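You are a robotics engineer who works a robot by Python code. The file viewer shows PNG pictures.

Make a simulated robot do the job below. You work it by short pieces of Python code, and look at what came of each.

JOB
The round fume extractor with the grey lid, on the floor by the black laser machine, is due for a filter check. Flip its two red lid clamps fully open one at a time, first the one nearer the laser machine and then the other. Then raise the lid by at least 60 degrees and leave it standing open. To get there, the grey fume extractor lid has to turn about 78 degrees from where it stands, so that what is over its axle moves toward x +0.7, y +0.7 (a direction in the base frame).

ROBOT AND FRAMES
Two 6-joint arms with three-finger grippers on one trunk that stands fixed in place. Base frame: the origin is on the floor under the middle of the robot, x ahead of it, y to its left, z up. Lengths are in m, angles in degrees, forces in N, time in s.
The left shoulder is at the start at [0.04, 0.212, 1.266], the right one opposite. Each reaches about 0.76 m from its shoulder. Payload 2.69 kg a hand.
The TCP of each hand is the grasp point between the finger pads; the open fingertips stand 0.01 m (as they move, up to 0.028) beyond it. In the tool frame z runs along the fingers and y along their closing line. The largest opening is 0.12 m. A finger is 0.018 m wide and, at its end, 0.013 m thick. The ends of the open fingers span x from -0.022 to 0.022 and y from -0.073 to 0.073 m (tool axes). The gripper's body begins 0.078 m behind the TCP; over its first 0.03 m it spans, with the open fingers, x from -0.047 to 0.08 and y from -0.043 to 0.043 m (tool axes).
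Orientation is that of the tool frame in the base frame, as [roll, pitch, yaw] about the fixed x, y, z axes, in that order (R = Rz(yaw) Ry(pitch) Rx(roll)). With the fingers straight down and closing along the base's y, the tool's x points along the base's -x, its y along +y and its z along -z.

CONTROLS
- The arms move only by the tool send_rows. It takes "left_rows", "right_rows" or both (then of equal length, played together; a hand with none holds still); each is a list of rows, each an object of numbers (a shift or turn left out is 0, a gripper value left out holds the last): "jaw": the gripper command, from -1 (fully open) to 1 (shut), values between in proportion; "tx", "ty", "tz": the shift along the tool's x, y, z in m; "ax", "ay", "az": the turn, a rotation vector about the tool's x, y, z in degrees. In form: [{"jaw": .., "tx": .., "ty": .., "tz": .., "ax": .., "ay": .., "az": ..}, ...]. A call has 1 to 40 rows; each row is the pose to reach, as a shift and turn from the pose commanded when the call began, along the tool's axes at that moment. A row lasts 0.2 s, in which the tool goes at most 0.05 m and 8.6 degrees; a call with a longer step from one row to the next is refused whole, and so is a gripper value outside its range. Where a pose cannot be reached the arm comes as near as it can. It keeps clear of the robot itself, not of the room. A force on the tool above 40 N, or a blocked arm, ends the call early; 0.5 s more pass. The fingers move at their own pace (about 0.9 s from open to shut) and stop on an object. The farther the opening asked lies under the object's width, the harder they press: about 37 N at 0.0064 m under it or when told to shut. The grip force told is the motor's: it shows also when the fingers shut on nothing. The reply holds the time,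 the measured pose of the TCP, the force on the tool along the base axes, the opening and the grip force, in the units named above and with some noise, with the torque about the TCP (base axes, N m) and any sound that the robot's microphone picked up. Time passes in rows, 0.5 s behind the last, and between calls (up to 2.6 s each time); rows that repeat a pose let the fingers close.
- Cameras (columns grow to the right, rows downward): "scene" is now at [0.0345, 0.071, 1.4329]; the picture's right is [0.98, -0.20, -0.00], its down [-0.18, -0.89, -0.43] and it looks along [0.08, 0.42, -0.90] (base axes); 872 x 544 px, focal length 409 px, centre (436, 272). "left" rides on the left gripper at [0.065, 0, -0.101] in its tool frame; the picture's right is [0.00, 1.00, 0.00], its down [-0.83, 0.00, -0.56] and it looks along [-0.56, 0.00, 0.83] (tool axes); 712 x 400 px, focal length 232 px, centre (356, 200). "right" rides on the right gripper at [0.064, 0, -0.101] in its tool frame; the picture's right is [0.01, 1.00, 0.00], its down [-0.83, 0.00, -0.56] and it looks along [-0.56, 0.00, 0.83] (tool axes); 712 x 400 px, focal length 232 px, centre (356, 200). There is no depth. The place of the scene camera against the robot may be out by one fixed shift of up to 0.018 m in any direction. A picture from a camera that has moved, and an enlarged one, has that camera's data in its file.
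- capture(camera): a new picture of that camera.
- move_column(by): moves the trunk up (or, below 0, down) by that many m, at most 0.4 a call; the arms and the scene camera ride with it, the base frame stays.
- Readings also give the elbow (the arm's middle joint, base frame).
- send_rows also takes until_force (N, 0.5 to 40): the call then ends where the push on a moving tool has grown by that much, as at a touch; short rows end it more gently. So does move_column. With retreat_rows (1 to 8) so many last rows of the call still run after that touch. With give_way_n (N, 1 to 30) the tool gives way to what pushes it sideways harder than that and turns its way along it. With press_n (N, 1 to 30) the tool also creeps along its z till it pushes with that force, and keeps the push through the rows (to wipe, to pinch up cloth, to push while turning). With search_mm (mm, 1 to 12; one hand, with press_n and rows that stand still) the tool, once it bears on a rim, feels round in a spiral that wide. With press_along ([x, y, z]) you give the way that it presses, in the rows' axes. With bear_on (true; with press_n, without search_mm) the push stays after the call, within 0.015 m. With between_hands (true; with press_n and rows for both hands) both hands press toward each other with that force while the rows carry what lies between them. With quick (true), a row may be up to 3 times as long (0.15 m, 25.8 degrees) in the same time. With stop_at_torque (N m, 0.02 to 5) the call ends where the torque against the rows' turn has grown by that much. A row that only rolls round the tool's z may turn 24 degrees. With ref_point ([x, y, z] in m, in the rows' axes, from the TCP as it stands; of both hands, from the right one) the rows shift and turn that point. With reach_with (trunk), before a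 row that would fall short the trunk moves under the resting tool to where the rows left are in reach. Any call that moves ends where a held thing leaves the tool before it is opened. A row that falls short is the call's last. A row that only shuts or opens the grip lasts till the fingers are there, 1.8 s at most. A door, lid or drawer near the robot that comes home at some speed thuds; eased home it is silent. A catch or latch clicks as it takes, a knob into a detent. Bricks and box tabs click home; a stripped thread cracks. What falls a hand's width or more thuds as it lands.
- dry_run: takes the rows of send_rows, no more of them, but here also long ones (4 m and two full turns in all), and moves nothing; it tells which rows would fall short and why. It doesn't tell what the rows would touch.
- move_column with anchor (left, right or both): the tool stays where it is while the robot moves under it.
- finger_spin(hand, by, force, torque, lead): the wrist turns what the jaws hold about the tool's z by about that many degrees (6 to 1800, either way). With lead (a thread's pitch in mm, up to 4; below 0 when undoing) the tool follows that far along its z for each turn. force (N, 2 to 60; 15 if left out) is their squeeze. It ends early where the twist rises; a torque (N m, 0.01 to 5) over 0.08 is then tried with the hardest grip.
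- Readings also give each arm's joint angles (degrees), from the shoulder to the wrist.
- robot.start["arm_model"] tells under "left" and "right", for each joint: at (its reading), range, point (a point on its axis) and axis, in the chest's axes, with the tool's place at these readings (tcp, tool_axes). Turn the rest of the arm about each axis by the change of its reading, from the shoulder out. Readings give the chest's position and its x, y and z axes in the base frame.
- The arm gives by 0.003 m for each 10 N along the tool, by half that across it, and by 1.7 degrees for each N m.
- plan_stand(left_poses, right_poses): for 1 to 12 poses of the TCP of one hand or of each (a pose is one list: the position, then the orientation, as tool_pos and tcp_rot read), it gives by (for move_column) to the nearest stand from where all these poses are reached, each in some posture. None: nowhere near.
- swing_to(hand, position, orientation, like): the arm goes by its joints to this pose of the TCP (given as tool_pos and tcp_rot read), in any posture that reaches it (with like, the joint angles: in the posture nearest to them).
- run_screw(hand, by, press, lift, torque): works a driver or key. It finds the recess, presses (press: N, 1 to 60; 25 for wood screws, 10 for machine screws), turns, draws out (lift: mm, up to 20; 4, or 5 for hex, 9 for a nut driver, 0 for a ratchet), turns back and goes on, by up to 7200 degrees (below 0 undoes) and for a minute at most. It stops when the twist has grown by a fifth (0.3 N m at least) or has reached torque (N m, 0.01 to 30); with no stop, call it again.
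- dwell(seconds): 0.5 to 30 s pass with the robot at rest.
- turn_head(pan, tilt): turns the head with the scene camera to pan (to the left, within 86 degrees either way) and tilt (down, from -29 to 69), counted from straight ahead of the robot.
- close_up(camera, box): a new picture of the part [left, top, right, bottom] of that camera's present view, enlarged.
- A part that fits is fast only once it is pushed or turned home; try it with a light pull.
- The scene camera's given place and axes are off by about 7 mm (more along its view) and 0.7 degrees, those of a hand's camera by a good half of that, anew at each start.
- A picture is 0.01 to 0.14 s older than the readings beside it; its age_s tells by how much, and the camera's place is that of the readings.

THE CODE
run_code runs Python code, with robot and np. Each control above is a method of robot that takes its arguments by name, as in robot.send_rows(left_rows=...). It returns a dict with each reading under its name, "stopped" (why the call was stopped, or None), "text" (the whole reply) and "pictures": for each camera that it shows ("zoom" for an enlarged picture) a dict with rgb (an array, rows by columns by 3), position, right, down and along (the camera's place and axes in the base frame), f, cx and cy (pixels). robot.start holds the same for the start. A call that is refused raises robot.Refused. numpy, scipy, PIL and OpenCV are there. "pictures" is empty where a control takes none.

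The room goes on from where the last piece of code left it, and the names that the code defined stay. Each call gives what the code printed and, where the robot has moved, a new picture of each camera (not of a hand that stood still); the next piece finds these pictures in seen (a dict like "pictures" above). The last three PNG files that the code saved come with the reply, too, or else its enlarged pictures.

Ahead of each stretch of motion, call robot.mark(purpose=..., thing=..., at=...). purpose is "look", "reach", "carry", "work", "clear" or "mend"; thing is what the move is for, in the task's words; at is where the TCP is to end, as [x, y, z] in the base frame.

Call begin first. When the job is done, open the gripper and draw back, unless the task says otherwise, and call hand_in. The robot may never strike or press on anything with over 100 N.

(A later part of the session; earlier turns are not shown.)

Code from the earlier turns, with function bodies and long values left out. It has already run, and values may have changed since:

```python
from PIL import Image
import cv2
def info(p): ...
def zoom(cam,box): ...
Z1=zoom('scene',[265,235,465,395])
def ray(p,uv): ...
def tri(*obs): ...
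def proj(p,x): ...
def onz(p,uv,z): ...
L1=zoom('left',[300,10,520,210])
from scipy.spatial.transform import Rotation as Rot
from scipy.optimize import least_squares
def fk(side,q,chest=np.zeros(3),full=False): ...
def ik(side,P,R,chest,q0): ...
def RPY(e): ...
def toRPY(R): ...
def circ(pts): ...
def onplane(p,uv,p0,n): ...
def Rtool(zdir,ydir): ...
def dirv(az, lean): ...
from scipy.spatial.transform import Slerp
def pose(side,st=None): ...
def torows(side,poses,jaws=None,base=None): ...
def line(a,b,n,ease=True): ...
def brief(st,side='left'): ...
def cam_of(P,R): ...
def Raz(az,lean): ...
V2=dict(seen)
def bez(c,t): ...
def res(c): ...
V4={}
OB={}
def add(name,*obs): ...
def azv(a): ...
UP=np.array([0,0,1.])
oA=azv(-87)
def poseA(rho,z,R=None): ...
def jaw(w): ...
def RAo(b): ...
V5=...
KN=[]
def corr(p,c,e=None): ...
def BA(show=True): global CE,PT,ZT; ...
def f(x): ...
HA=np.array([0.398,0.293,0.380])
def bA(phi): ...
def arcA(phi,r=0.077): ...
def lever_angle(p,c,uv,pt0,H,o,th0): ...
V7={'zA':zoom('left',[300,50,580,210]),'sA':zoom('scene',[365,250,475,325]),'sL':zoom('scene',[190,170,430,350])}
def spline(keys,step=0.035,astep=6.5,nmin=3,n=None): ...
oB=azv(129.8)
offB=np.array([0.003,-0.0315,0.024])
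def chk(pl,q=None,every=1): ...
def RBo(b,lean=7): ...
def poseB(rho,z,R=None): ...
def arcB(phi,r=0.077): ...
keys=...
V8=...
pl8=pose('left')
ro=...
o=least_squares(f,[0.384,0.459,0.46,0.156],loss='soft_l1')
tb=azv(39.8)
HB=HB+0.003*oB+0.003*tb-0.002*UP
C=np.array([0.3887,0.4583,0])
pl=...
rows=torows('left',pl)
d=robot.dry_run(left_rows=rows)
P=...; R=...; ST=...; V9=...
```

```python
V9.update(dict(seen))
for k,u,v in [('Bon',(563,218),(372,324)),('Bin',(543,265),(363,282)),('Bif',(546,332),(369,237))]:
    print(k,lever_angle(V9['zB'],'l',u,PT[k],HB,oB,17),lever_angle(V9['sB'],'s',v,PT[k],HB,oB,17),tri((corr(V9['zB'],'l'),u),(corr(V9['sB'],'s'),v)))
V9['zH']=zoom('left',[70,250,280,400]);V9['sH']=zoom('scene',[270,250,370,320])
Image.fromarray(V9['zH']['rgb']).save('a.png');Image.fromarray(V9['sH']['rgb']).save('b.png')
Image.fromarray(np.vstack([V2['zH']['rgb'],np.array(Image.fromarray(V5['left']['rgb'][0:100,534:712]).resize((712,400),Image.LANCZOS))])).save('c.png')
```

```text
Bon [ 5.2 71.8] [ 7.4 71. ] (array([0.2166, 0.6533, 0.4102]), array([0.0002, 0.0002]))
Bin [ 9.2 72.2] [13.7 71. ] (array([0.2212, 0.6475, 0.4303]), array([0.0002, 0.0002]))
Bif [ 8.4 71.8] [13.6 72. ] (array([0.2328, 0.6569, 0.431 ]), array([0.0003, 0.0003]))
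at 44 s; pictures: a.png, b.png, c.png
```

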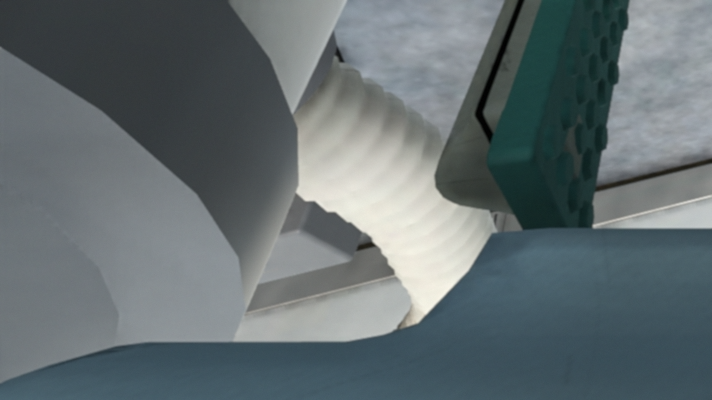

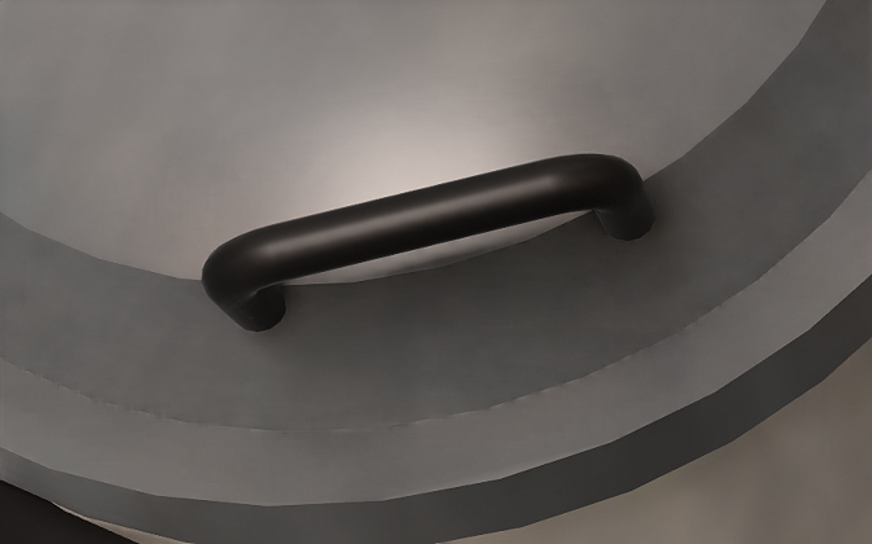

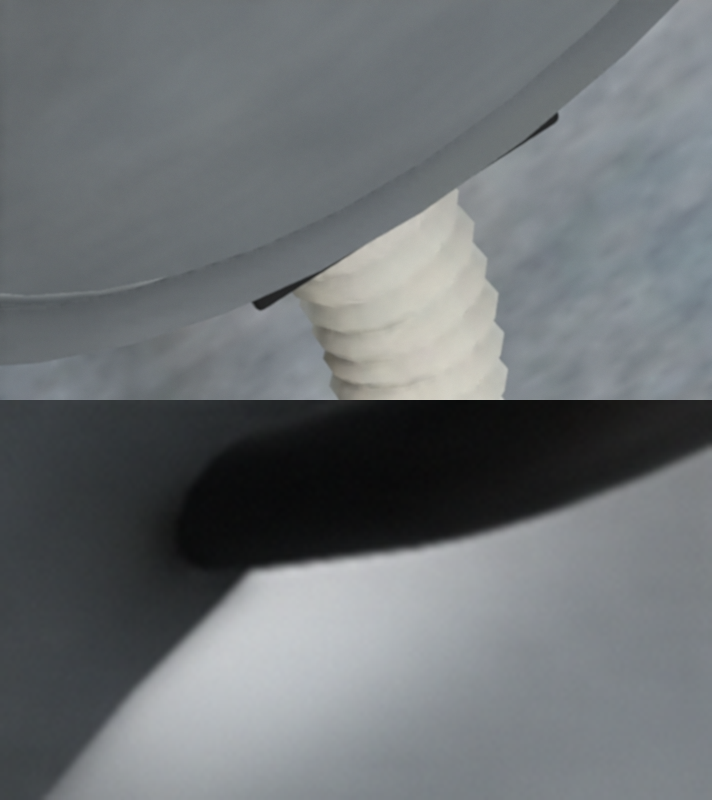

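```python
def fitc(obs,x0):
    def f(x): return np.concatenate([[ (np.linalg.norm(onz(corr(p,c),u,x[0])[:2]-C[:2])-x[1])*1000 for u in us] for p,c,us in obs])
    o=least_squares(f,x0,loss='soft_l1');return o.x,np.round(o.fun,1)
print('chamfer top',fitc([(V7['sL'],'s',[(234,225),(243,170),(290,103),(360,58),(480,35),(575,60),(625,115),(638,180),(620,240),(580,290),(440,351),(350,348),(280,317),(245,270)]),(V9['sH'],'s',[(0,212),(90,262),(380,282),(480,256),(715,135),(795,50)]),(V8['left'],'l',[(130,38),(185,105),(222,160)]),(V4['left'],'l',[(465,75),(445,120),(441,150)])],[0.49,0.12]))
print('chamfer foot',fitc([(V9['sH'],'s',[(0,358),(150,410),(290,430),(430,420),(570,380),(700,315),(800,243)]),(V8['sB'],'s',[(563,230),(562,290),(580,385),(640,470)])],[0.47,0.14]))
pts=[(V9['sH'],'s',[(520,530),(635,490),(735,440),(820,380)]),(V8['sA'],'s',[(0,333),(55,302),(125,233),(185,165),(235,85)]),(V7['sL'],'s',[(400,455),(460,452),(330,444)])]
for p,c,us in pts:
    print([round(float(least_squares(lambda z:np.linalg.norm(onz(corr(p,c),u,z[0])[:2]-C[:2])-0.157,[0.45]).x[0]),4) for u in us])
add('hinge1',(V2['zH'],'l',(558,121)));add('hinge2',(V2['zH'],'l',(261,310)))
BA(False);e1=azv(45);e2=azv(135)
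for k in ['hinge1','hinge2','h1','h2']:t=PT[k]-C;print(k,t@e1,t@e2,t[2])
for z in (0.44,0.45,0.46,0.47):
    print(z,[[round(float((onz(corr(p,c),u,z)-C)@e),4) for e in (e1,e2)] for k in ('hinge1','hinge2') for p,c,u in OB[k]])
# bar as a level line
bo=[(V9['sH'],'s',[(290,249),(420,215),(550,185)]),(Z1,'s',[(410,346),(450,338),(485,331)]),(L1,'l',[(315,151),(295,172),(275,192)]),(V5['left'],'l',[(650,17),(680,10)])]
def fb(x):
    a=azv(x[2]);b=azv(x[2]+90);p0=C+a*x[0]+UP*x[1];out=[]
    for p,c,us in bo:
        for u in us:
            o_,d=ray(corr(p,c),u);n=np.cross(d,b);out.append((p0-o_)@n/np.linalg.norm(n)*1000)
    return out
o=least_squares(fb,[-0.12,0.52,45],x_scale=[.01,.01,1]);print(o.x,np.round(o.fun,1))
for u in [(262,312),(628,218),(203,280),(643,185)]:
    t=onplane(corr(V9['sH'],'s'),u,C+e1*o.x[0],e1)-C;print(t@e1,t@e2,t[2])
```

```text
chamfer top (array([0.4996, 0.12  ]), array([-0.5, -0.2, -0. , -0.1,  0.5,  1.7, -0.8, -1.1, -0.4,  0.2, -0.7,
        0. ,  1.1, -0.3, -0.9,  0.6, -0. , -0.8,  0.1, -0.3,  1.7,  0.6,
        1.8, -0.3,  0.3, -0.2]))
chamfer foot (array([0.4712, 0.1389]), array([ 0.4, -0.8,  0. ,  0.4, -0. , -0.3,  0.2, -0.2, -0.2,  1. , -0.4]))
[0.4456, 0.4464, 0.4465, 0.4476]
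[0.4481, 0.4444, 0.4462, 0.4443, 0.4423]
[0.4489, 0.4499, 0.4447]
hinge1 0.17819180927134334 0.038874724239231856 0.44679086496543663
hinge2 0.18446036104727687 -0.03842808787101428 0.4382285652344919
h1 -0.11924614476003456 0.03896241666327583 0.5172694842679164
h2 -0.12045880350209837 -0.0396161492058066 0.5182115952727687
0.44 [[0.1828, 0.0385], [0.1836, 0.0397], [0.1832, 0.041], [0.1832, -0.0382], [0.1839, -0.0392], [0.1819, -0.0401], [0.183, -0.0376]]
0.45 [[0.1758, 0.0383], [0.177, 0.0378], [0.1747, 0.0385], [0.1762, -0.037], [0.1773, -0.0398], [0.175, -0.0404], [0.1746, -0.0383]]
0.46 [[0.1688, 0.0381], [0.1703, 0.0358], [0.1663, 0.036], [0.1692, -0.0359], [0.1707, -0.0403], [0.1682, -0.0407], [0.1661, -0.039]]
0.47 [[0.1618, 0.0379], [0.1637, 0.0339], [0.1578, 0.0335], [0.1622, -0.0347], [0.164, -0.0408], [0.1613, -0.0411], [0.1577, -0.0397]]
[-0.122   0.5239 43.9184] [ 0.3 -0.7 -0.8 -0.2 -0.6 -1.   1.   0.1 -0.1  2.4 -0.3]
-0.1219543082677251 0.03752609617264368 0.5035041816508401
-0.12195430826772506 -0.040637752373161834 0.5052213553457623
-0.12195430826772508 0.04485803874906933 0.5205848906298528
-0.12195430826772506 -0.0458548681440304 0.5162892441761272
at 44 s; pictures: none, as the robot has not moved
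```

```python
HU,HZ=0.165,0.446;BU,BZ=-0.121,0.523
def lidpt(u,z,th,v=0):
    a=np.radians(th);du,dz=u-HU,z-HZ
    return C+e1*(HU+du*np.cos(a)+dz*np.sin(a))+e2*v+UP*(HZ-du*np.sin(a)+dz*np.cos(a))
def RH(pitch,psi=0):
    a=np.radians(pitch);z=e1*np.cos(a)-UP*np.sin(a);y=e1*np.sin(a)+UP*np.cos(a)
    z=z*np.cos(np.radians(psi))-e2*np.sin(np.radians(psi));return Rtool(z,y)
def poseH(th,pitch,psi=0,zb=0.016,v=0.0):
    R=RH(pitch,psi);return (lidpt(BU,BZ,th,v)-R@[0,0,zb],R)
ch0=np.array(ST['chest position'])
for dz in (0,0.1):
  ch=ch0+[0,0,dz]
  for p0,psi in [(45,0),(35,0),(35,15)]:
    print(dz,p0,psi)
    chk([poseH(th,np.interp(th,[0,35,70,78],[p0,50,68,68]),psi) for th in (0,15,30,45,60,70,78,82)],q=[-20,20,0,120,20,-60,-60])
ch=ch0
```

```text
0 45 0
1 [0.295 0.365 0.534] [-24.  16.   0. 132. -21. -80. -36.] 0.0 [-0.048  0.293  0.645]
2 [0.316 0.386 0.606] [ -13.   33.    0.  141.   -4. -102.  -31.] 0.0 [0.012 0.372 0.668]
3 [0.35  0.42  0.668] [   1.   52.    0.  138.   20. -109.  -21.] 0.0 [0.07  0.444 0.735]
4 [0.394 0.464 0.716] [  19.   58.    0.  121.   36. -109.  -30.] 0.0 [0.116 0.46  0.775]
5 [0.446 0.516 0.746] [  42.   49.    0.   93.   29. -113.  -55.] 0.0 [0.19  0.432 0.789]
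6 [0.483 0.553 0.756] [  60.   42.    0.   65.   16. -108.  -71.] 0.0 [0.241 0.409 0.83 ]
7 [0.512 0.582 0.757] [ 75.  39.   0.  39.   6. -95. -79.] 0.0 [0.267 0.396 0.88 ]
8 [0.527 0.597 0.755] [ 89.  37.   0.  12.  -2. -78. -82.] 2.8 [0.273 0.39  0.938]
0 35 0
1 [0.294 0.363 0.532] [-28.   8.   0. 128. -37. -65. -34.] 0.0 [-0.073  0.254  0.645]
2 [0.316 0.385 0.605] [-17.  27.   0. 141. -15. -95. -35.] 0.0 [-0.008  0.345  0.655]
3 [0.35  0.419 0.668] [  -0.   51.    0.  139.   17. -108.  -22.] 0.0 [0.067 0.441 0.73 ]
4 [0.394 0.464 0.716] [  19.   58.    0.  121.   36. -109.  -30.] 0.0 [0.116 0.46  0.775]
5 [0.446 0.516 0.746] [  42.   49.    0.   93.   29. -113.  -55.] 0.0 [0.19  0.432 0.789]
6 [0.483 0.553 0.756] [  60.   42.    0.   65.   16. -108.  -71.] 0.0 [0.241 0.409 0.83 ]
7 [0.512 0.582 0.757] [ 75.  39.   0.  39.   6. -95. -79.] 0.0 [0.267 0.396 0.88 ]
8 [0.527 0.597 0.755] [ 89.  37.   0.  12.  -2. -78. -82.] 2.8 [0.273 0.39  0.938]
0 35 15
1 [0.291 0.367 0.532] [-39.  26.   0. 129. -27. -51. -18.] 0.0 [-0.103  0.339  0.69 ]
2 [0.313 0.388 0.605] [-36.  58.   0. 142.  -5. -72.  -1.] 0.0 [-0.03   0.461  0.773]
3 [0.347 0.423 0.667] [-27.  90.   0. 140.  22. -74.  19.] 12.4 [0.064 0.505 0.901]
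4 [0.392 0.467 0.715] [ -4.  90.   0. 121.  57. -70. -11.] 12.2 [0.067 0.505 0.912]
5 [0.443 0.519 0.746] [-21. 114.   0.  94.  98. -39. -36.] 0.0 [0.108 0.479 1.017]
6 [0.48  0.556 0.755] [-41. 128.   0.  66. 147. -40. -73.] 0.0 [0.178 0.444 1.032]
7 [0.51  0.585 0.756] [-54. 133.   0.  48. 164. -45. -85.] 5.0 [0.217 0.427 1.009]
8 [0.524 0.6   0.754] [-57. 134.   0.  45. 164. -42. -84.] 14.0 [0.226 0.422 1.002]
0.1 45 0
1 [0.295 0.365 0.534] [-24.  10.   0. 109. -29. -58. -29.] 0.0 [-0.05   0.263  0.738]
2 [0.316 0.386 0.606] [-20.  21.   0. 123. -15. -77. -33.] 0.0 [-0.026  0.318  0.747]
3 [0.35  0.42  0.668] [-10.  37.   0. 126.   2. -90. -29.] 0.0 [0.026 0.389 0.779]
4 [0.394 0.464 0.716] [  5.  49.   0. 116.  23. -94. -31.] 0.0 [0.083 0.435 0.826]
5 [0.446 0.516 0.746] [ 27.  47.   0.  91.  28. -97. -50.] 0.0 [0.154 0.427 0.849]
6 [0.483 0.553 0.756] [ 46.  42.   0.  64.  21. -95. -66.] 0.0 [0.214 0.408 0.882]
7 [0.512 0.582 0.757] [ 61.  39.   0.  38.  13. -83. -76.] 0.0 [0.253 0.395 0.928]
8 [0.527 0.597 0.755] [ 76.  37.   0.  12.   5. -67. -81.] 3.5 [0.272 0.389 0.983]
0.1 35 0
1 [0.294 0.363 0.532] [-25.   5.   0. 103. -49. -47. -16.] 0.0 [-0.061  0.238  0.738]
2 [0.316 0.385 0.605] [-22.  17.   0. 121. -24. -70. -32.] 0.0 [-0.04   0.298  0.744]
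3 [0.35  0.419 0.668] [-11.  36.   0. 126.  -0. -89. -29.] 0.0 [0.022 0.385 0.776]
4 [0.394 0.464 0.716] [  5.  49.   0. 116.  23. -94. -31.] 0.0 [0.083 0.435 0.826]
5 [0.446 0.516 0.746] [ 27.  47.   0.  91.  28. -97. -50.] 0.0 [0.154 0.427 0.849]
6 [0.483 0.553 0.756] [ 46.  42.   0.  64.  21. -95. -66.] 0.0 [0.214 0.408 0.882]
7 [0.512 0.582 0.757] [ 61.  39.   0.  38.  13. -83. -76.] 0.0 [0.253 0.395 0.928]
8 [0.527 0.597 0.755] [ 76.  37.   0.  12.   5. -67. -81.] 3.5 [0.272 0.389 0.983]
0.1 35 15
1 [0.291 0.367 0.532] [-32.  16.   0. 103. -43. -30.  -9.] 0.0 [-0.088  0.291  0.76 ]
2 [0.313 0.388 0.605] [-33.  33.   0. 121. -14. -51. -19.] 0.0 [-0.07   0.37   0.791]
3 [0.347 0.423 0.667] [-28.  60.   0. 126.   9. -61.  -6.] 0.0 [-0.006  0.465  0.871]
4 [0.392 0.467 0.715] [-20.  79.   0. 116.  39. -54.  -9.] 0.0 [0.047 0.5   0.952]
5 [0.443 0.519 0.746] [ 14.  62.   0.  91.  54. -75. -47.] 0.0 [0.1   0.471 0.887]
6 [0.48  0.556 0.755] [ 38.  51.   0.  65.  46. -85. -68.] 0.0 [0.174 0.441 0.888]
7 [0.51  0.585 0.756] [ 56.  46.   0.  39.  36. -79. -83.] 0.0 [0.224 0.423 0.924]
8 [0.524 0.6   0.754] [ 73.  44.   0.  12.  27. -66. -93.] 3.0 [0.251 0.414 0.979]
at 44 s; pictures: none, as the robot has not moved
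```

```python
P,R=pose('left')
pre=poseH(0,45,zb=0.055)
def mixR(Ra,Rb,u): return Slerp([0,1],Rot.from_matrix([Ra,Rb]))(u).as_matrix()
keys=[(P,R),(P+[0.012,-0.014,0.06],R),(np.array([0.265,0.57,0.565]),Rtool(dirv(80,20),azv(105))),(np.array([0.285,0.45,0.59]),Rtool(dirv(62,33),azv(70))),pre]
pl=spline(keys);rows=torows('left',pl,[None]*4+[jaw(0.032)]*(len(pl)-4))
fut=[poseH(th,np.interp(th,[0,35,70,78],[45,50,68,68])) for th in (0,15,30,45,60,70,78)]
chk(pl+fut,every=2)
d=robot.dry_run(left_rows=rows+torows('left',fut));print(len(rows),d['text'])
if 'fall short' not in d['text']:
    robot.mark(purpose='reach',thing='grey fume extractor lid',at=[float(v) for v in fut[0][0]])
    ST=robot.send_rows(left_rows=rows);brief(ST)
    V10={'zH':zoom('left',[200,40,520,260]),'sH':zoom('scene',[170,220,380,350])}
```

```text
1 [0.223 0.66  0.458] [ -2.  59.   0.  53.  52. -65.  11.] 0.0 [0.061 0.464 0.764]
3 [0.232 0.648 0.5  ] [-11.  68.   0.  66.  59. -68.  21.] 0.0 [0.045 0.483 0.799]
5 [0.249 0.615 0.539] [-27.  82.   0.  84.  67. -62.  33.] 0.0 [0.045 0.502 0.865]
7 [0.266 0.568 0.566] [-33.  90.   0. 100.  61. -64.  40.] 6.6 [0.063 0.505 0.899]
9 [0.276 0.523 0.58 ] [-32.  90.   0. 115.  49. -70.  42.] 4.5 [0.063 0.505 0.899]
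11 [0.284 0.479 0.588] [-46. 106.   0. 127.  39. -65.  59.] 0.0 [0.118 0.493 0.952]
13 [0.285 0.434 0.589] [-60. 127.   0. 135.  27. -67.  81.] 0.0 [0.207 0.445 0.978]
15 [0.282 0.392 0.58 ] [-66. 137.   0. 140.  20. -70.  87.] 12.9 [0.245 0.413 0.975]
17 [0.278 0.358 0.567] [-66. 138.   0. 143.  16. -66.  82.] 32.6 [0.249 0.41  0.977]
19 [0.295 0.365 0.534] [-66. 128.   0. 135.  10. -56.  71.] 46.7 [0.215 0.443 0.962]
21 [0.35  0.42  0.668] [-42. 128.   0. 138.  32. -66.  53.] 0.0 [0.181 0.444 1.028]
23 [0.446 0.516 0.746] [-33. 131.   0.  93.  99. -41. -22.] 0.0 [0.167 0.432 1.062]
25 [0.512 0.582 0.757] [-62. 141.   0.  39. 155. -54. -72.] 0.0 [0.254 0.396 0.998]
18 left hand would fall short: row 6, 7, 8, 9, 10, 11, 12, 13 (row 6: the arm can't take that pose from this posture; short by 0.018 m and 5.0 degrees; another posture of the arm reaches the last pose; with reach_with the robot looks for a place from which the rows are in reach)
at 44 s; pictures: scene
```

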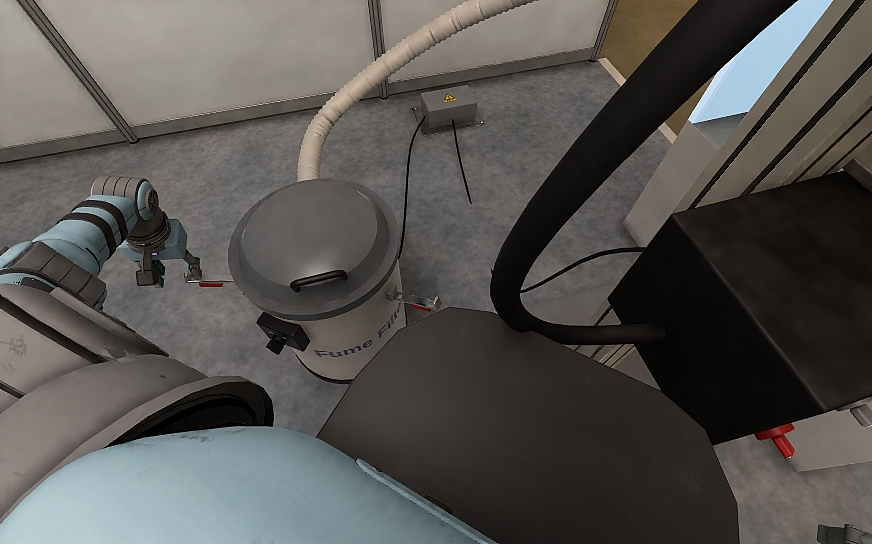

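```python
q0=np.array(ST['left_joint angles'],float)
k1=(P+[0.012,-0.014,0.06],R);k2=(np.array([0.262,0.585,0.56]),Rtool(dirv(100,17),azv(110)))
q2,e=ik('left',*k2,ch,q0);print(q2,e)
pre=poseH(0,48,zb=0.052)
qp,e=ik('left',*pre,ch,[-24,16,0,132,-21,-80,-36]);print(qp,e)
mids=[fk('left',q2+(qp-q2)*u,ch) for u in (0.33,0.66)]
for m in mids:print(m[0],m[1][:,2])
mids=[(np.array([m[0][0]-0.015,m[0][1],max(m[0][2],0.582)]),m[1]) for m in mids]
keys=[(P,R),k1,k2]+mids+[pre]
pl=spline(keys);rows=torows('left',pl,[None]*4+[jaw(0.032)]*(len(pl)-4))
chk(pl+fut,every=2)
d=robot.dry_run(left_rows=rows+torows('left',fut));print(len(rows),d['text'])
```

```text
[-18.4345  78.6488   0.      91.2516  61.0519 -75.8862  26.5588] 2.5050878451306774e-13
[-23.3612  14.8474   0.     141.3463 -19.3009 -90.7355 -40.6526] 3.43748459698571e-13
[0.2597 0.4892 0.491 ] [ 0.0813  0.3126 -0.9464]
[0.2786 0.3969 0.4953] [ 0.315   0.3486 -0.8827]
1 [0.223 0.66  0.458] [ -2.  59.   0.  53.  52. -65.  11.] 0.0 [0.061 0.464 0.764]
3 [0.232 0.648 0.5  ] [-11.  68.   0.  66.  59. -68.  21.] 0.0 [0.045 0.483 0.799]
5 [0.253 0.613 0.542] [-16.  75.   0.  82.  61. -74.  27.] 0.0 [0.045 0.495 0.833]
7 [0.261 0.571 0.565] [-26.  86.   0.  96.  65. -70.  29.] 0.0 [0.055 0.504 0.882]
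9 [0.252 0.534 0.577] [-30.  90.   0. 107.  63. -72.  29.] 8.6 [0.063 0.505 0.9  ]
11 [0.245 0.494 0.582] [-31.  90.   0. 120.  55. -76.  28.] 13.0 [0.063 0.505 0.9  ]
13 [0.251 0.447 0.582] [-36.  90.   0. 132.  43. -76.  30.] 6.3 [0.062 0.505 0.898]
15 [0.262 0.401 0.582] [-26.  64.   0. 141.  27. -93.   7.] 0.0 [0.009 0.476 0.787]
17 [0.271 0.369 0.574] [ -21.   36.    0.  144.    2. -101.  -21.] 0.0 [-0.021  0.383  0.682]
19 [0.279 0.348 0.562] [-23.  15.   0. 141. -19. -91. -41.] 0.0 [-0.047  0.287  0.643]
21 [0.316 0.386 0.606] [ -13.   33.    0.  141.   -4. -102.  -31.] 0.0 [0.012 0.372 0.668]
23 [0.394 0.464 0.716] [  19.   58.    0.  121.   36. -109.  -30.] 0.0 [0.116 0.46  0.775]
25 [0.483 0.553 0.756] [  60.   42.    0.   65.   16. -108.  -71.] 0.0 [0.241 0.409 0.83 ]
26 [0.512 0.582 0.757] [ 75.  39.   0.  39.   6. -95. -79.] 0.0 [0.267 0.396 0.88 ]
19 left hand would fall short: row 8, 9, 10, 11, 12, 13, 14, 15, 16 (row 8: the arm can't take that pose from this posture; short by 0.012 m and 4.0 degrees; another posture of the arm reaches the last pose; with reach_with the robot looks for a place from which the rows are in reach)
at 44 s; pictures: scene
```

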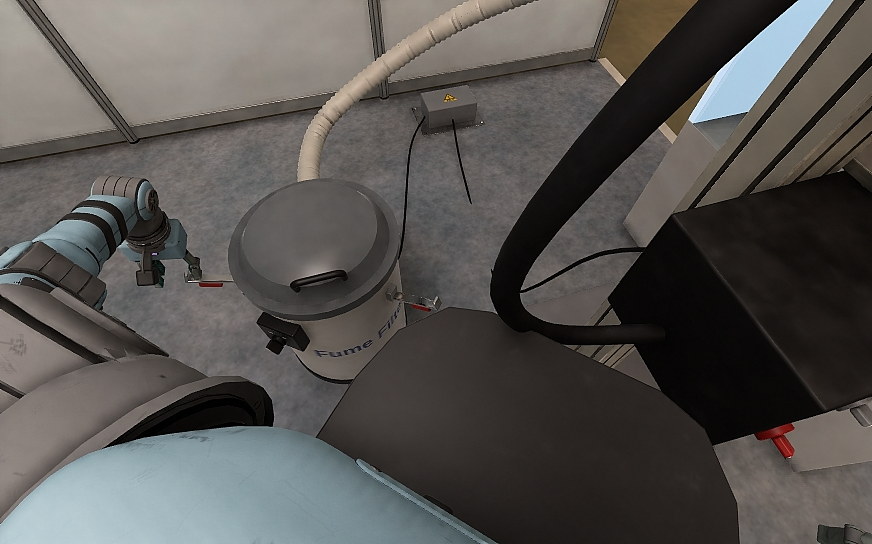

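```python
def grip_pts(w):
    pts=[]
    for sg,xs in ((1,(-.022,0,.022)),(-1,(-.009,.009))):
        for x in xs:
            for y,z in [(w/2,.026),(w/2+.013,.026),(w/2,.005),(w/2+.015,.005),(w/2,-.012),(w/2+.025,-.018),(w/4+.034,-.048)]:pts.append((x,sg*y,z))
    for x in (-.047,0,.047):
        for y in (-.043,.043):
            for z in (-.078,-.13):pts.append((x,y,z))
    for y in (-.022,.022):pts+= [(.05,y,-.085),(.09,y,-.09)]
    return np.array(pts)
prof=np.array([(0,0.53),(0.06,0.522),(0.12,0.4996),(0.139,0.472),(0.157,0.472),(0.157,0.446),(0,0.446)])
def segd(p,a,b):
    t=np.clip((p-a)@(b-a)/((b-a)@(b-a)),0,1);return np.linalg.norm(p-a-np.outer(t,b-a),axis=1)
def clear(P_,R_,w,th=0):
    X=P_+grip_pts(w)@R_.T-C;a=np.radians(th);du=X@e1-HU;dz=X[:,2]-HZ
    L=np.c_[HU+du*np.cos(a)-dz*np.sin(a),X@e2,HZ+du*np.sin(a)+dz*np.cos(a)]
    rz=np.c_[np.hypot(L[:,0],L[:,1]),L[:,2]]
    dl=min(-cv2.pointPolygonTest((prof*1e4).astype(np.float32),(float(r_*1e4),float(z*1e4)),True)/1e4 for r_,z in rz)
    dh=segd(L,np.array([BU,-.04,BZ]),np.array([BU,.04,BZ])).min()-.006
    return round(dl,3),round(float(dh),3)
keys=[(P,R),(P+[0.010,-0.012,0.055],R),(np.array([0.24,0.58,0.535]),Rtool(dirv(100,21),azv(108))),(np.array([0.232,0.49,0.55]),Rtool(dirv(88,30),azv(84))),(np.array([0.245,0.405,0.572]),Rtool(dirv(66,38),azv(62))),pre]
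pl=spline(keys);rows=torows('left',pl,[None]*4+[jaw(0.032)]*(len(pl)-4))
chk(pl,every=2);print([clear(*p,0.036) for p in pl])
d=robot.dry_run(left_rows=rows+torows('left',fut));print(len(rows),d['text'])
```

```text
1 [0.223 0.66  0.459] [ -2.  60.   0.  53.  52. -65.  11.] 0.0 [0.061 0.465 0.764]
3 [0.231 0.648 0.498] [-11.  67.   0.  66.  59. -68.  21.] 0.0 [0.045 0.483 0.798]
5 [0.238 0.614 0.523] [-21.  75.   0.  83.  59. -69.  29.] 0.0 [0.037 0.495 0.832]
7 [0.24  0.568 0.538] [-27.  78.   0. 100.  52. -75.  33.] 0.0 [0.037 0.499 0.846]
9 [0.234 0.52  0.545] [-26.  72.   0. 115.  39. -87.  31.] 0.0 [0.025 0.491 0.822]
11 [0.233 0.472 0.555] [ -23.   58.    0.  128.   23. -103.   17.] 0.0 [0.006 0.462 0.762]
13 [0.24  0.424 0.57 ] [ -20.   41.    0.  138.    1. -111.   -7.] 0.0 [-0.011  0.403  0.696]
15 [0.252 0.386 0.571] [ -21.   26.    0.  142.  -13. -105.  -26.] 0.0 [-0.031  0.342  0.66 ]
17 [0.271 0.358 0.565] [-23.  17.   0. 142. -19. -95. -38.] 0.0 [-0.043  0.299  0.645]
18 [0.279 0.348 0.562] [-23.  15.   0. 141. -19. -91. -41.] 0.0 [-0.047  0.287  0.643]
[(0.058, 0.176), (0.055, 0.178), (0.056, 0.172), (0.052, 0.162), (0.04, 0.148), (0.032, 0.134), (0.031, 0.114), (0.033, 0.093), (0.032, 0.074), (0.032, 0.058), (0.035, 0.048), (0.04, 0.041), (0.045, 0.029), (0.048, 0.022), (0.049, 0.022), (0.047, 0.024), (0.046, 0.025), (0.044, 0.026)]
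18 every row is in reach
at 44 s; pictures: scene
```

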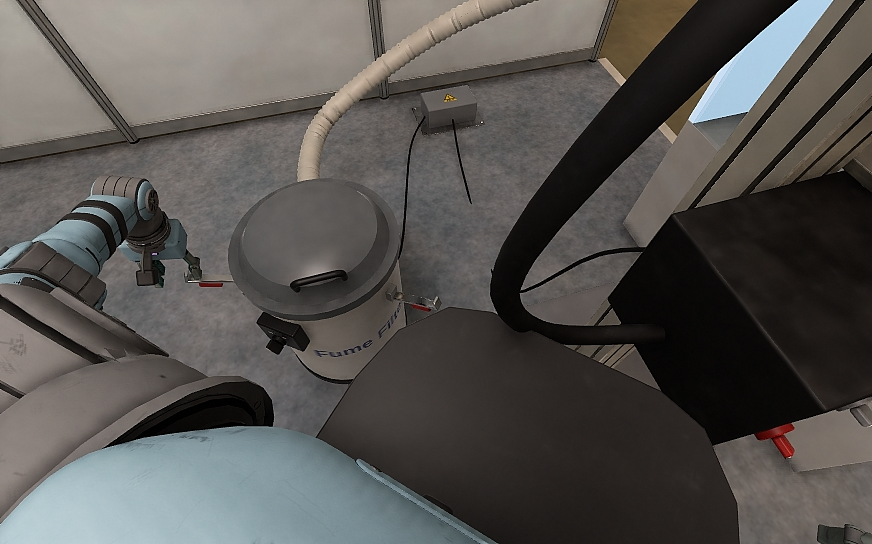

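```python
robot.mark(purpose='reach',thing='grey fume extractor lid',at=[float(v) for v in fut[0][0]])
ST=robot.send_rows(left_rows=rows);brief(ST)
V10={'zH':zoom('left',[200,40,520,260]),'sH':zoom('scene',[170,220,380,350])}
```

```text
stopped: None
left_tool_pos [0.2782, 0.3454, 0.5569]
left_tcp_rot [138.0, -0.7, 135.0]
left_contact_force [0.2, -0.9, -0.6]
left_torque [0.04, 0.0, 0.01]
left_gripper_width 0.0324
left_grasp_force 0.1
left_joint angles [-23.5, 12.6, 0.0, 140.6, -21.1, -89.6, -42.5]
left_elbow [-0.0481, 0.2771, 0.6403]
chest [-0.0003, 0.0006, 0.914] [-0.041, 0.456]
at 48 s; pictures: scene, left, 090_zoom.png, 091_zoom.png
```

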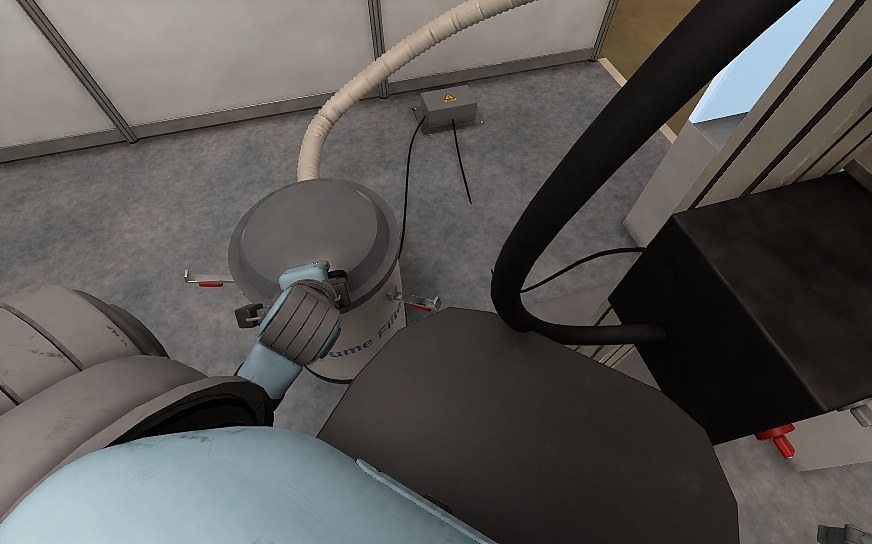

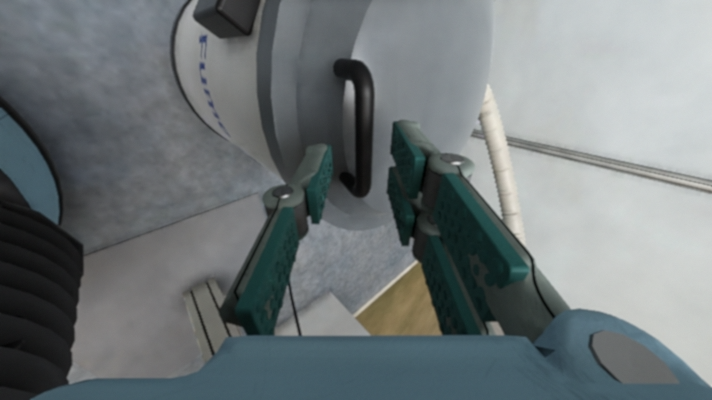

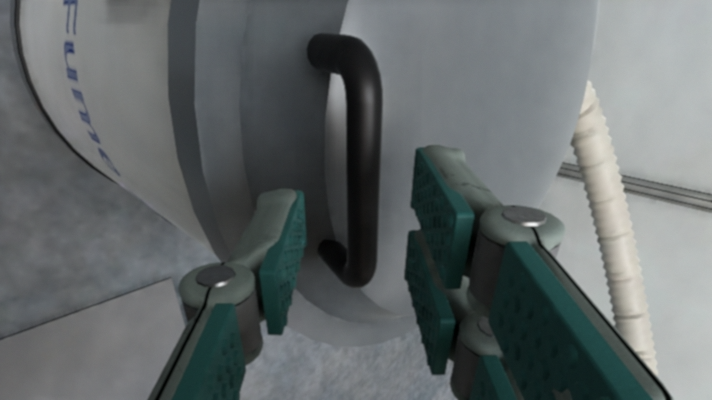

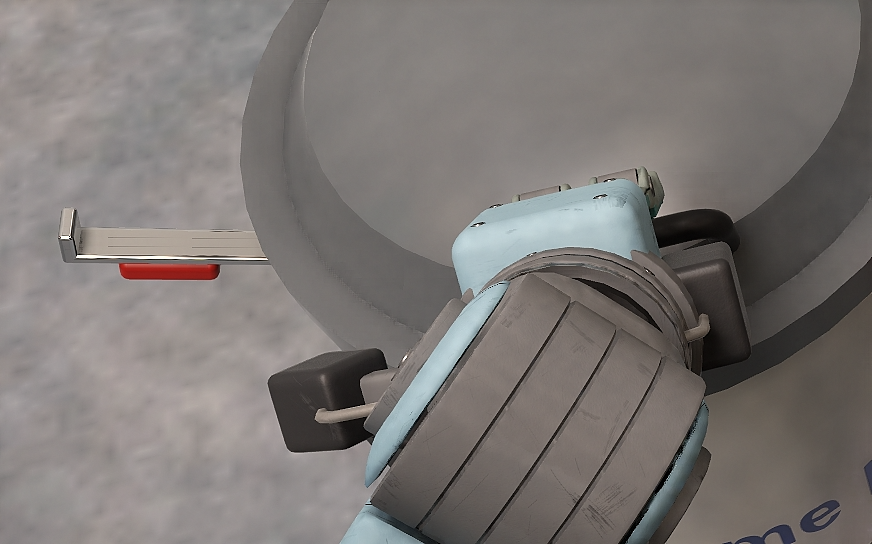

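```python
V10.update(dict(seen))
bo2=bo+[(V10['zH'],'l',[(364,110),(363.5,180),(362.5,250)])]
def fb(x):
    a=azv(x[2]);b=azv(x[2]+90);p0=C+a*x[0]+UP*x[1];out=[]
    for p,c,us in bo2:
        for u in us:
            o_,d=ray(corr(p,c),u);n=np.cross(d,b);out.append((p0-o_)@n/np.linalg.norm(n)*1000)
    return out
o=least_squares(fb,[-0.12,0.52,45],x_scale=[.01,.01,1]);print(o.x,np.round(o.fun,1))
for a,b in [((323,52),(262,312)),((331,251),(628,218))]:
    X,e=tri((corr(V10['zH'],'l'),a),(corr(V9['sH'],'s'),b));t=X-C;print('leg foot',t@e1,t@e2,t[2],e)
print('chamfer top',fitc([(V7['sL'],'s',[(234,225),(243,170),(290,103),(625,115),(638,180),(620,240),(580,290),(440,351),(350,348),(280,317),(245,270)]),(V10['zH'],'l',[(349,0),(341,28),(329,85),(325,150),(329,215),(385,312)])],[0.49,0.12]))
P,R=pose('left');print('bar in tool',R.T@(C+e1*o.x[0]+UP*o.x[1]-P))
q=corr(V10['zH'],'l')
for u in [(346,150),(381,150)]:
    o_,d=ray(q,u);n=np.cross(d,e2);print((C+e1*o.x[0]+UP*o.x[1]-o_)@n/np.linalg.norm(n))
for u,x in [((416,149),.022),((411,204),.004),((304,191),.009),((260,195),.009),((463,150),.022),((182,290),.009),((564,230),.022)]:
    print(u,R.T@(onplane(q,u,P+R[:,0]*x,R[:,0])-P))
q=corr(V10['left'],'l')
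for u in [(221,315),(262,200)]:print(u,R.T@(onplane(q,u,P+R[:,0]*.009,R[:,0])-P))
for u in [(493,20),(490,70),(478,115)]:
    o_,d=ray(q,u);print([(round(float(np.linalg.norm((o_+d*t-C)[:2])),3),round(float((o_+d*t)[2]),3)) for t in np.arange(0.22,0.42,0.04)])
```

```text
[-0.1214  0.5222 44.3988] [-0.4 -1.1 -1.1 -0.5 -0.7 -0.9  1.   0.4  0.4  2.2 -0.6  0.8  0.4  0.3]
leg foot -0.1169334761145913 0.039039028694614744 0.4954774271177867 [0.0002 0.0002]
leg foot -0.1178039565496273 -0.04026292112706927 0.49788478127381064 [0.0005 0.0005]
chamfer top (array([0.4987, 0.1202]), array([-0.3,  0.2,  0.7, -0.8, -1.5, -1.1, -0.6, -1.5, -0.6,  0.8, -0.3,
        0.2,  0.3,  0.8,  0.5,  1.5,  3.1]))
bar in tool [0.0013 0.004  0.0503]
0.00674459473462528
-0.005532367982354239
(416, 149) [0.022  0.0158 0.0139]
(411, 204) [0.004  0.0168 0.0202]
(304, 191) [ 0.009  -0.015   0.0177]
(260, 195) [ 0.009  -0.0272  0.0145]
(463, 150) [0.022  0.0281 0.013 ]
(182, 290) [ 0.009  -0.0335 -0.0338]
(564, 230) [ 0.022   0.034  -0.0351]
(221, 315) [ 0.009  -0.0287 -0.0742]
(262, 200) [ 0.009  -0.0342 -0.0341]
[(0.07, 0.545), (0.07, 0.53), (0.087, 0.515), (0.114, 0.499), (0.146, 0.484)]
[(0.042, 0.551), (0.037, 0.537), (0.062, 0.523), (0.095, 0.509), (0.131, 0.494)]
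[(0.025, 0.553), (0.012, 0.539), (0.05, 0.525), (0.087, 0.511), (0.125, 0.498)]
at 48 s; pictures: none, as the robot has not moved
```

```python
BU,BZ=-0.1212,0.5222
g=poseH(0,45,zb=0.012)
pl=line(pose('left'),g,4)+[g]
rows=torows('left',pl,[None]*4+[1])
robot.mark(purpose='reach',thing='grey fume extractor lid',at=[float(v) for v in g[0]])
ST=robot.send_rows(left_rows=rows);brief(ST);print(g[0])
V11={'zH':zoom('left',[200,40,520,260])}
```

```text
stopped: None
left_tool_pos [0.2963, 0.366, 0.5288]
left_tcp_rot [135.2, 0.0, 134.6]
left_contact_force [-2.2, -2.6, 1.5]
left_torque [-0.05, 0.06, -0.03]
left_gripper_width 0.0113
left_grasp_force 37.1
left_joint angles [-23.9, 17.1, 0.0, 131.3, -20.2, -79.4, -35.6]
left_elbow [-0.0459, 0.2965, 0.6451]
chest [-0.0008, -0.0015, 0.9134] [-0.041, 0.456]
[0.297  0.3666 0.5307]
at 50 s; pictures: scene, left, 094_zoom.png
```

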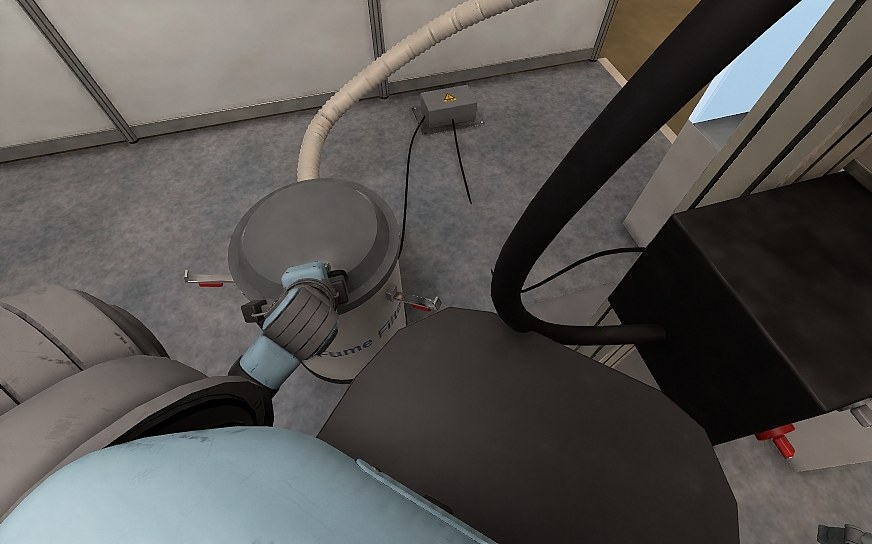

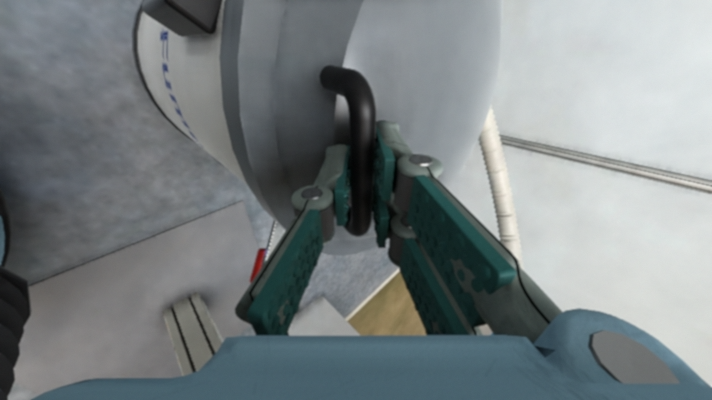

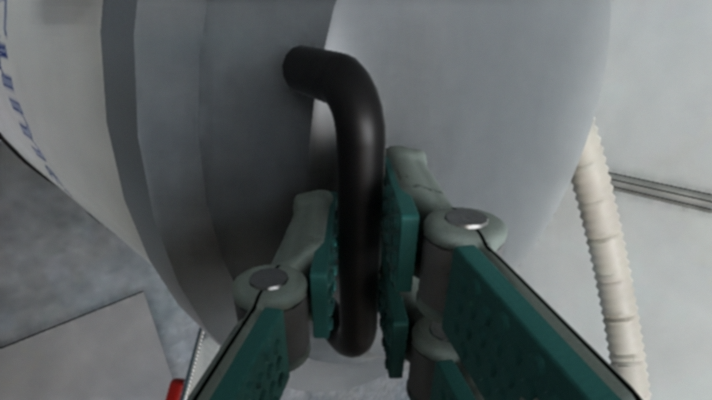

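```python
V11.update(dict(seen));pl11=pose('left')
def pitchf(th): return float(np.interp(th,[0,36,55,70,78],[45,50,59,68,69]))
def zbf(th): return float(np.interp(th,[0,30,78],[0.012,0.014,0.014]))
ths=[1,2.5,4.5]+list(np.arange(7,36.1,2.9))
pl=[poseH(t,pitchf(t),zb=zbf(t)) for t in ths]
rows=torows('left',pl,base=g);d=robot.dry_run(left_rows=rows);print(d['text'])
if 'fall short' not in d['text']:
    robot.mark(purpose='work',thing='grey fume extractor lid',at=[float(v) for v in poseH(78,69,zb=0.014)[0]])
    ST=robot.send_rows(left_rows=rows,until_force=25);brief(ST);print(pl[-1][0]);cmd=pl[-1]
    V12={'zH':zoom('left',[200,40,520,260]),'sH':zoom('scene',[160,130,460,360])}
```

```text
every row is in reach
stopped: None
left_tool_pos [0.3651, 0.4363, 0.6873]
left_tcp_rot [140.7, 0.3, 134.0]
left_contact_force [-3.2, -8.6, -4.0]
left_torque [-0.11, 0.26, -0.45]
left_gripper_width 0.0117
left_grasp_force 36.4
left_joint angles [4.4, 60.2, 0.0, 134.1, 30.0, -104.9, -18.6]
left_elbow [0.0805, 0.468, 0.7727]
chest [-0.0008, -0.0015, 0.9138] [-0.041, 0.456]
[0.367  0.4366 0.6866]
at 58 s; pictures: scene, left, 098_zoom.png, 099_zoom.png
```

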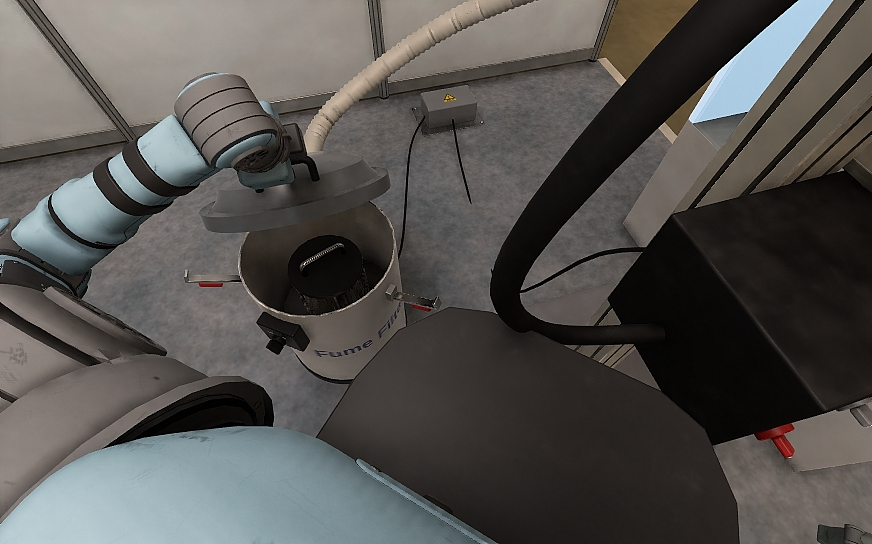

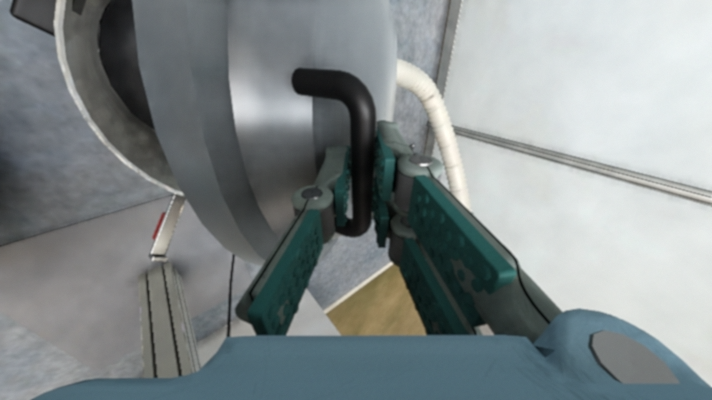

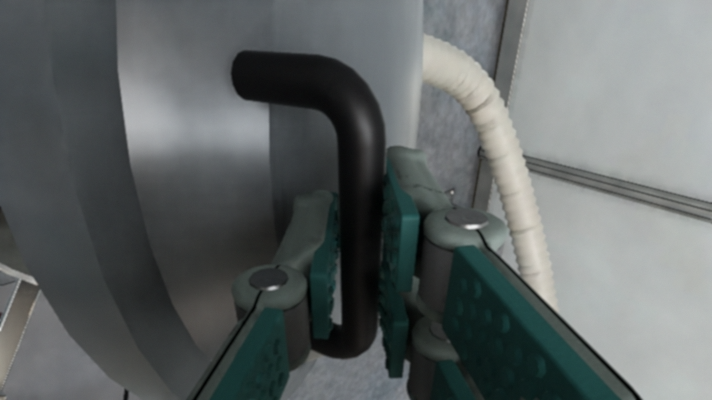

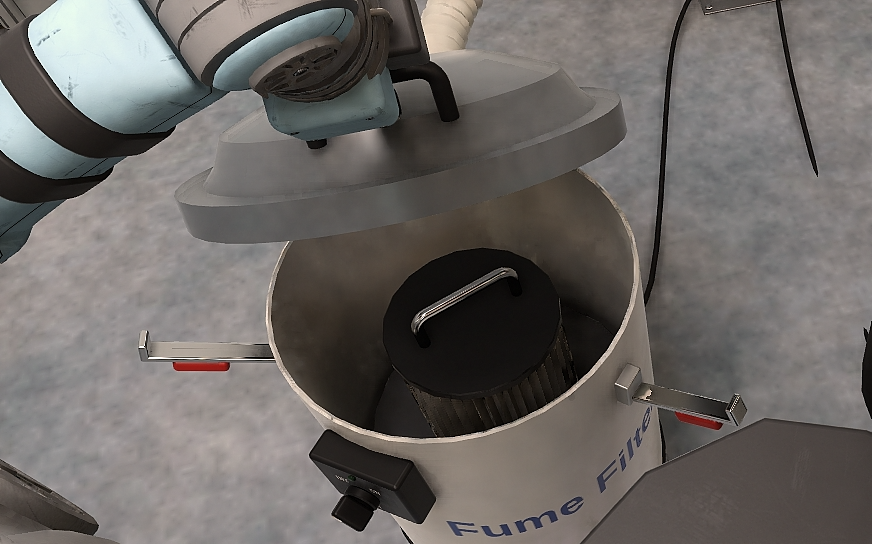

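```python
V12.update(dict(seen));pl12=pose('left')
aa=np.radians(np.arange(0,360,0.5))
def ringpts(r_,z,th,hu,hz):
    a=np.radians(th);du=r_*np.cos(aa)-hu;dz=z-hz
    return C+np.outer(hu+du*np.cos(a)+dz*np.sin(a),e1)+np.outer(r_*np.sin(aa),e2)+np.outer(hz-du*np.sin(a)+dz*np.cos(a),UP)
def lp(u,v,z,th,hu,hz):
    a=np.radians(th);du,dz=u-hu,z-hz
    return C+e1*(hu+du*np.cos(a)+dz*np.sin(a))+e2*v+UP*(hz-du*np.sin(a)+dz*np.cos(a))
def rayd(p,c,u,X):
    o_,d=ray(corr(p,c),u);v=np.atleast_2d(X)-o_;return np.min(np.linalg.norm(v-np.outer(v@d,d),axis=1))*1000
def fl(x):
    out=[]
    for p,c,r_,z,us in [(V12['sH'],'s',.157,.446,[(200,240),(260,243),(350,233),(450,212),(540,184),(600,158),(625,135)]),(V12['sH'],'s',.157,.472,[(176,195),(215,207),(300,203),(400,184),(500,157),(580,126),(619,100)]),(V12['left'],'l',.157,.446,[(133,30),(148,105),(180,185)]),(V12['left'],'l',.157,.472,[(196,30),(205,130),(230,205)])]:
        X=ringpts(r_,z,*x);out+=[rayd(p,c,u,X) for u in us]
    for p,c,u,pt in [(V12['zH'],'l',(243,74),(-.117,.039,.4955)),(V12['sH'],'s',(450,115),(-.1178,-.040,.497)),(V12['sH'],'s',(317,143),(-.117,.039,.4955))]:
        out.append(rayd(p,c,u,lp(*pt,*x)))
    return out
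o=least_squares(fl,[36,HU,HZ],x_scale=[1,.005,.005],loss='soft_l1');print(o.x,np.round(o.fun,1))
ths=list(np.arange(38.5,72,2.9))+[73,75,76.7,78]
pl=[poseH(t,pitchf(t),zb=zbf(t)) for t in ths]
chk(pl,every=2);print([clear(*p,0.012,t)[0] for p,t in zip(pl,ths)])
print(robot.dry_run(left_rows=torows('left',pl,base=cmd))['text'])
```

```text
[34.119   0.1802  0.4518] [0.1 1.7 1.8 1.5 1.2 0.3 0.3 1.1 1.  2.  1.5 0.9 0.2 0.8 0.7 0.4 0.3 1.4
 0.5 0.5 1.7 0.6 1.2]
1 [0.374 0.444 0.695] [   9.   58.    0.  131.   30. -107.  -23.] 0.0 [0.091 0.46  0.765]
3 [0.392 0.462 0.712] [  17.   58.    0.  123.   35. -108.  -28.] 0.0 [0.111 0.461 0.774]
5 [0.411 0.481 0.726] [  25.   56.    0.  114.   35. -110.  -37.] 0.0 [0.135 0.454 0.776]
7 [0.432 0.501 0.738] [  34.   52.    0.  103.   33. -112.  -46.] 0.0 [0.164 0.443 0.78 ]
9 [0.452 0.522 0.747] [  44.   48.    0.   90.   27. -112.  -57.] 0.0 [0.196 0.429 0.792]
11 [0.474 0.543 0.752] [  55.   44.    0.   73.   20. -110.  -67.] 0.0 [0.228 0.415 0.814]
13 [0.494 0.564 0.755] [  65.   41.    0.   56.   13. -104.  -74.] 0.0 [0.252 0.404 0.845]
15 [0.508 0.577 0.755] [ 73.  39.   0.  42.   8. -97. -79.] 0.0 [0.265 0.397 0.873]
16 [0.512 0.582 0.755] [ 77.  38.   0.  35.   5. -94. -80.] 0.0 [0.269 0.395 0.888]
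[-0.001, -0.001, -0.001, -0.001, -0.001, -0.001, -0.001, -0.0, -0.0, -0.0, -0.0, -0.0, 0.0, 0.0, 0.001, 0.001]
every row is in reach
at 58 s; pictures: scene
```

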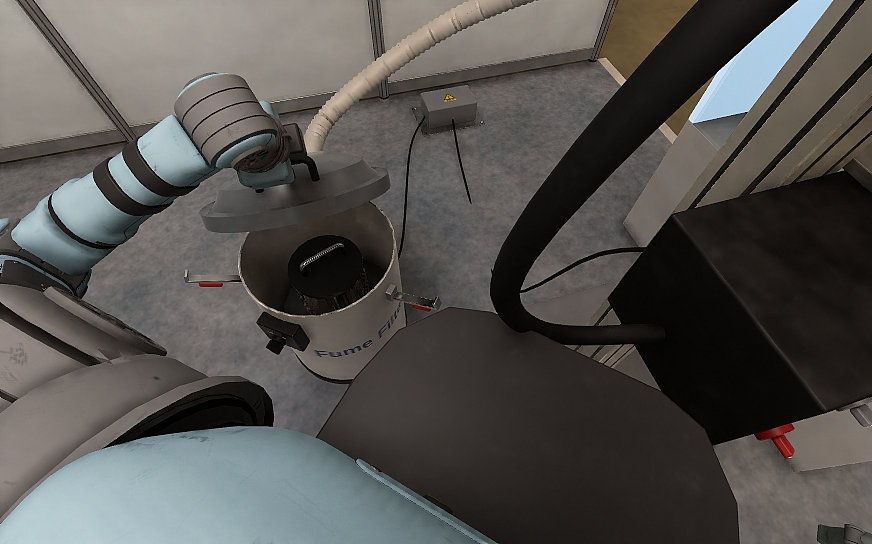

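```python
HU,HZ=0.171,0.448;BU,BZ=-0.1218,0.5210
def zbf(th): return float(np.interp(th,[35,55,78],[0.012,0.0135,0.0135]))
ths=list(np.arange(37.5,62.1,2.45))
pl=[poseH(t,pitchf(t),zb=zbf(t),v=-0.001) for t in ths]
rows=torows('left',pl,base=cmd);d=robot.dry_run(left_rows=rows);print(d['text'],rows[0])
if 'fall short' not in d['text']:
    ST=robot.send_rows(left_rows=rows,until_force=18);brief(ST);print(pl[-1][0]);cmd=pl[-1]
    V13={'zH':zoom('left',[200,40,520,260]),'sH':zoom('scene',[150,60,470,340])}
```

```text
every row is in reach {'tx': -0.001000000000000075, 'ty': 0.009230577216922334, 'tz': -0.0013884035077386424, 'ax': 0.710526315789477, 'ay': 2.3943480307806827e-15, 'az': 4.167736027360712e-15}
stopped: None
left_tool_pos [0.4515, 0.5234, 0.7515]
left_tcp_rot [153.7, 0.0, 134.1]
left_contact_force [-4.5, -5.1, -0.8]
left_torque [-0.14, 0.2, -0.2]
left_gripper_width 0.0117
left_grasp_force 37.2
left_joint angles [45.5, 48.0, 0.0, 88.6, 28.0, -113.5, -58.2]
left_elbow [0.1983, 0.4319, 0.7961]
chest [-0.0009, -0.0, 0.915] [-0.041, 0.456]
[0.4544 0.5226 0.7528]
at 64 s; pictures: scene, left, 105_zoom.png, 106_zoom.png
```

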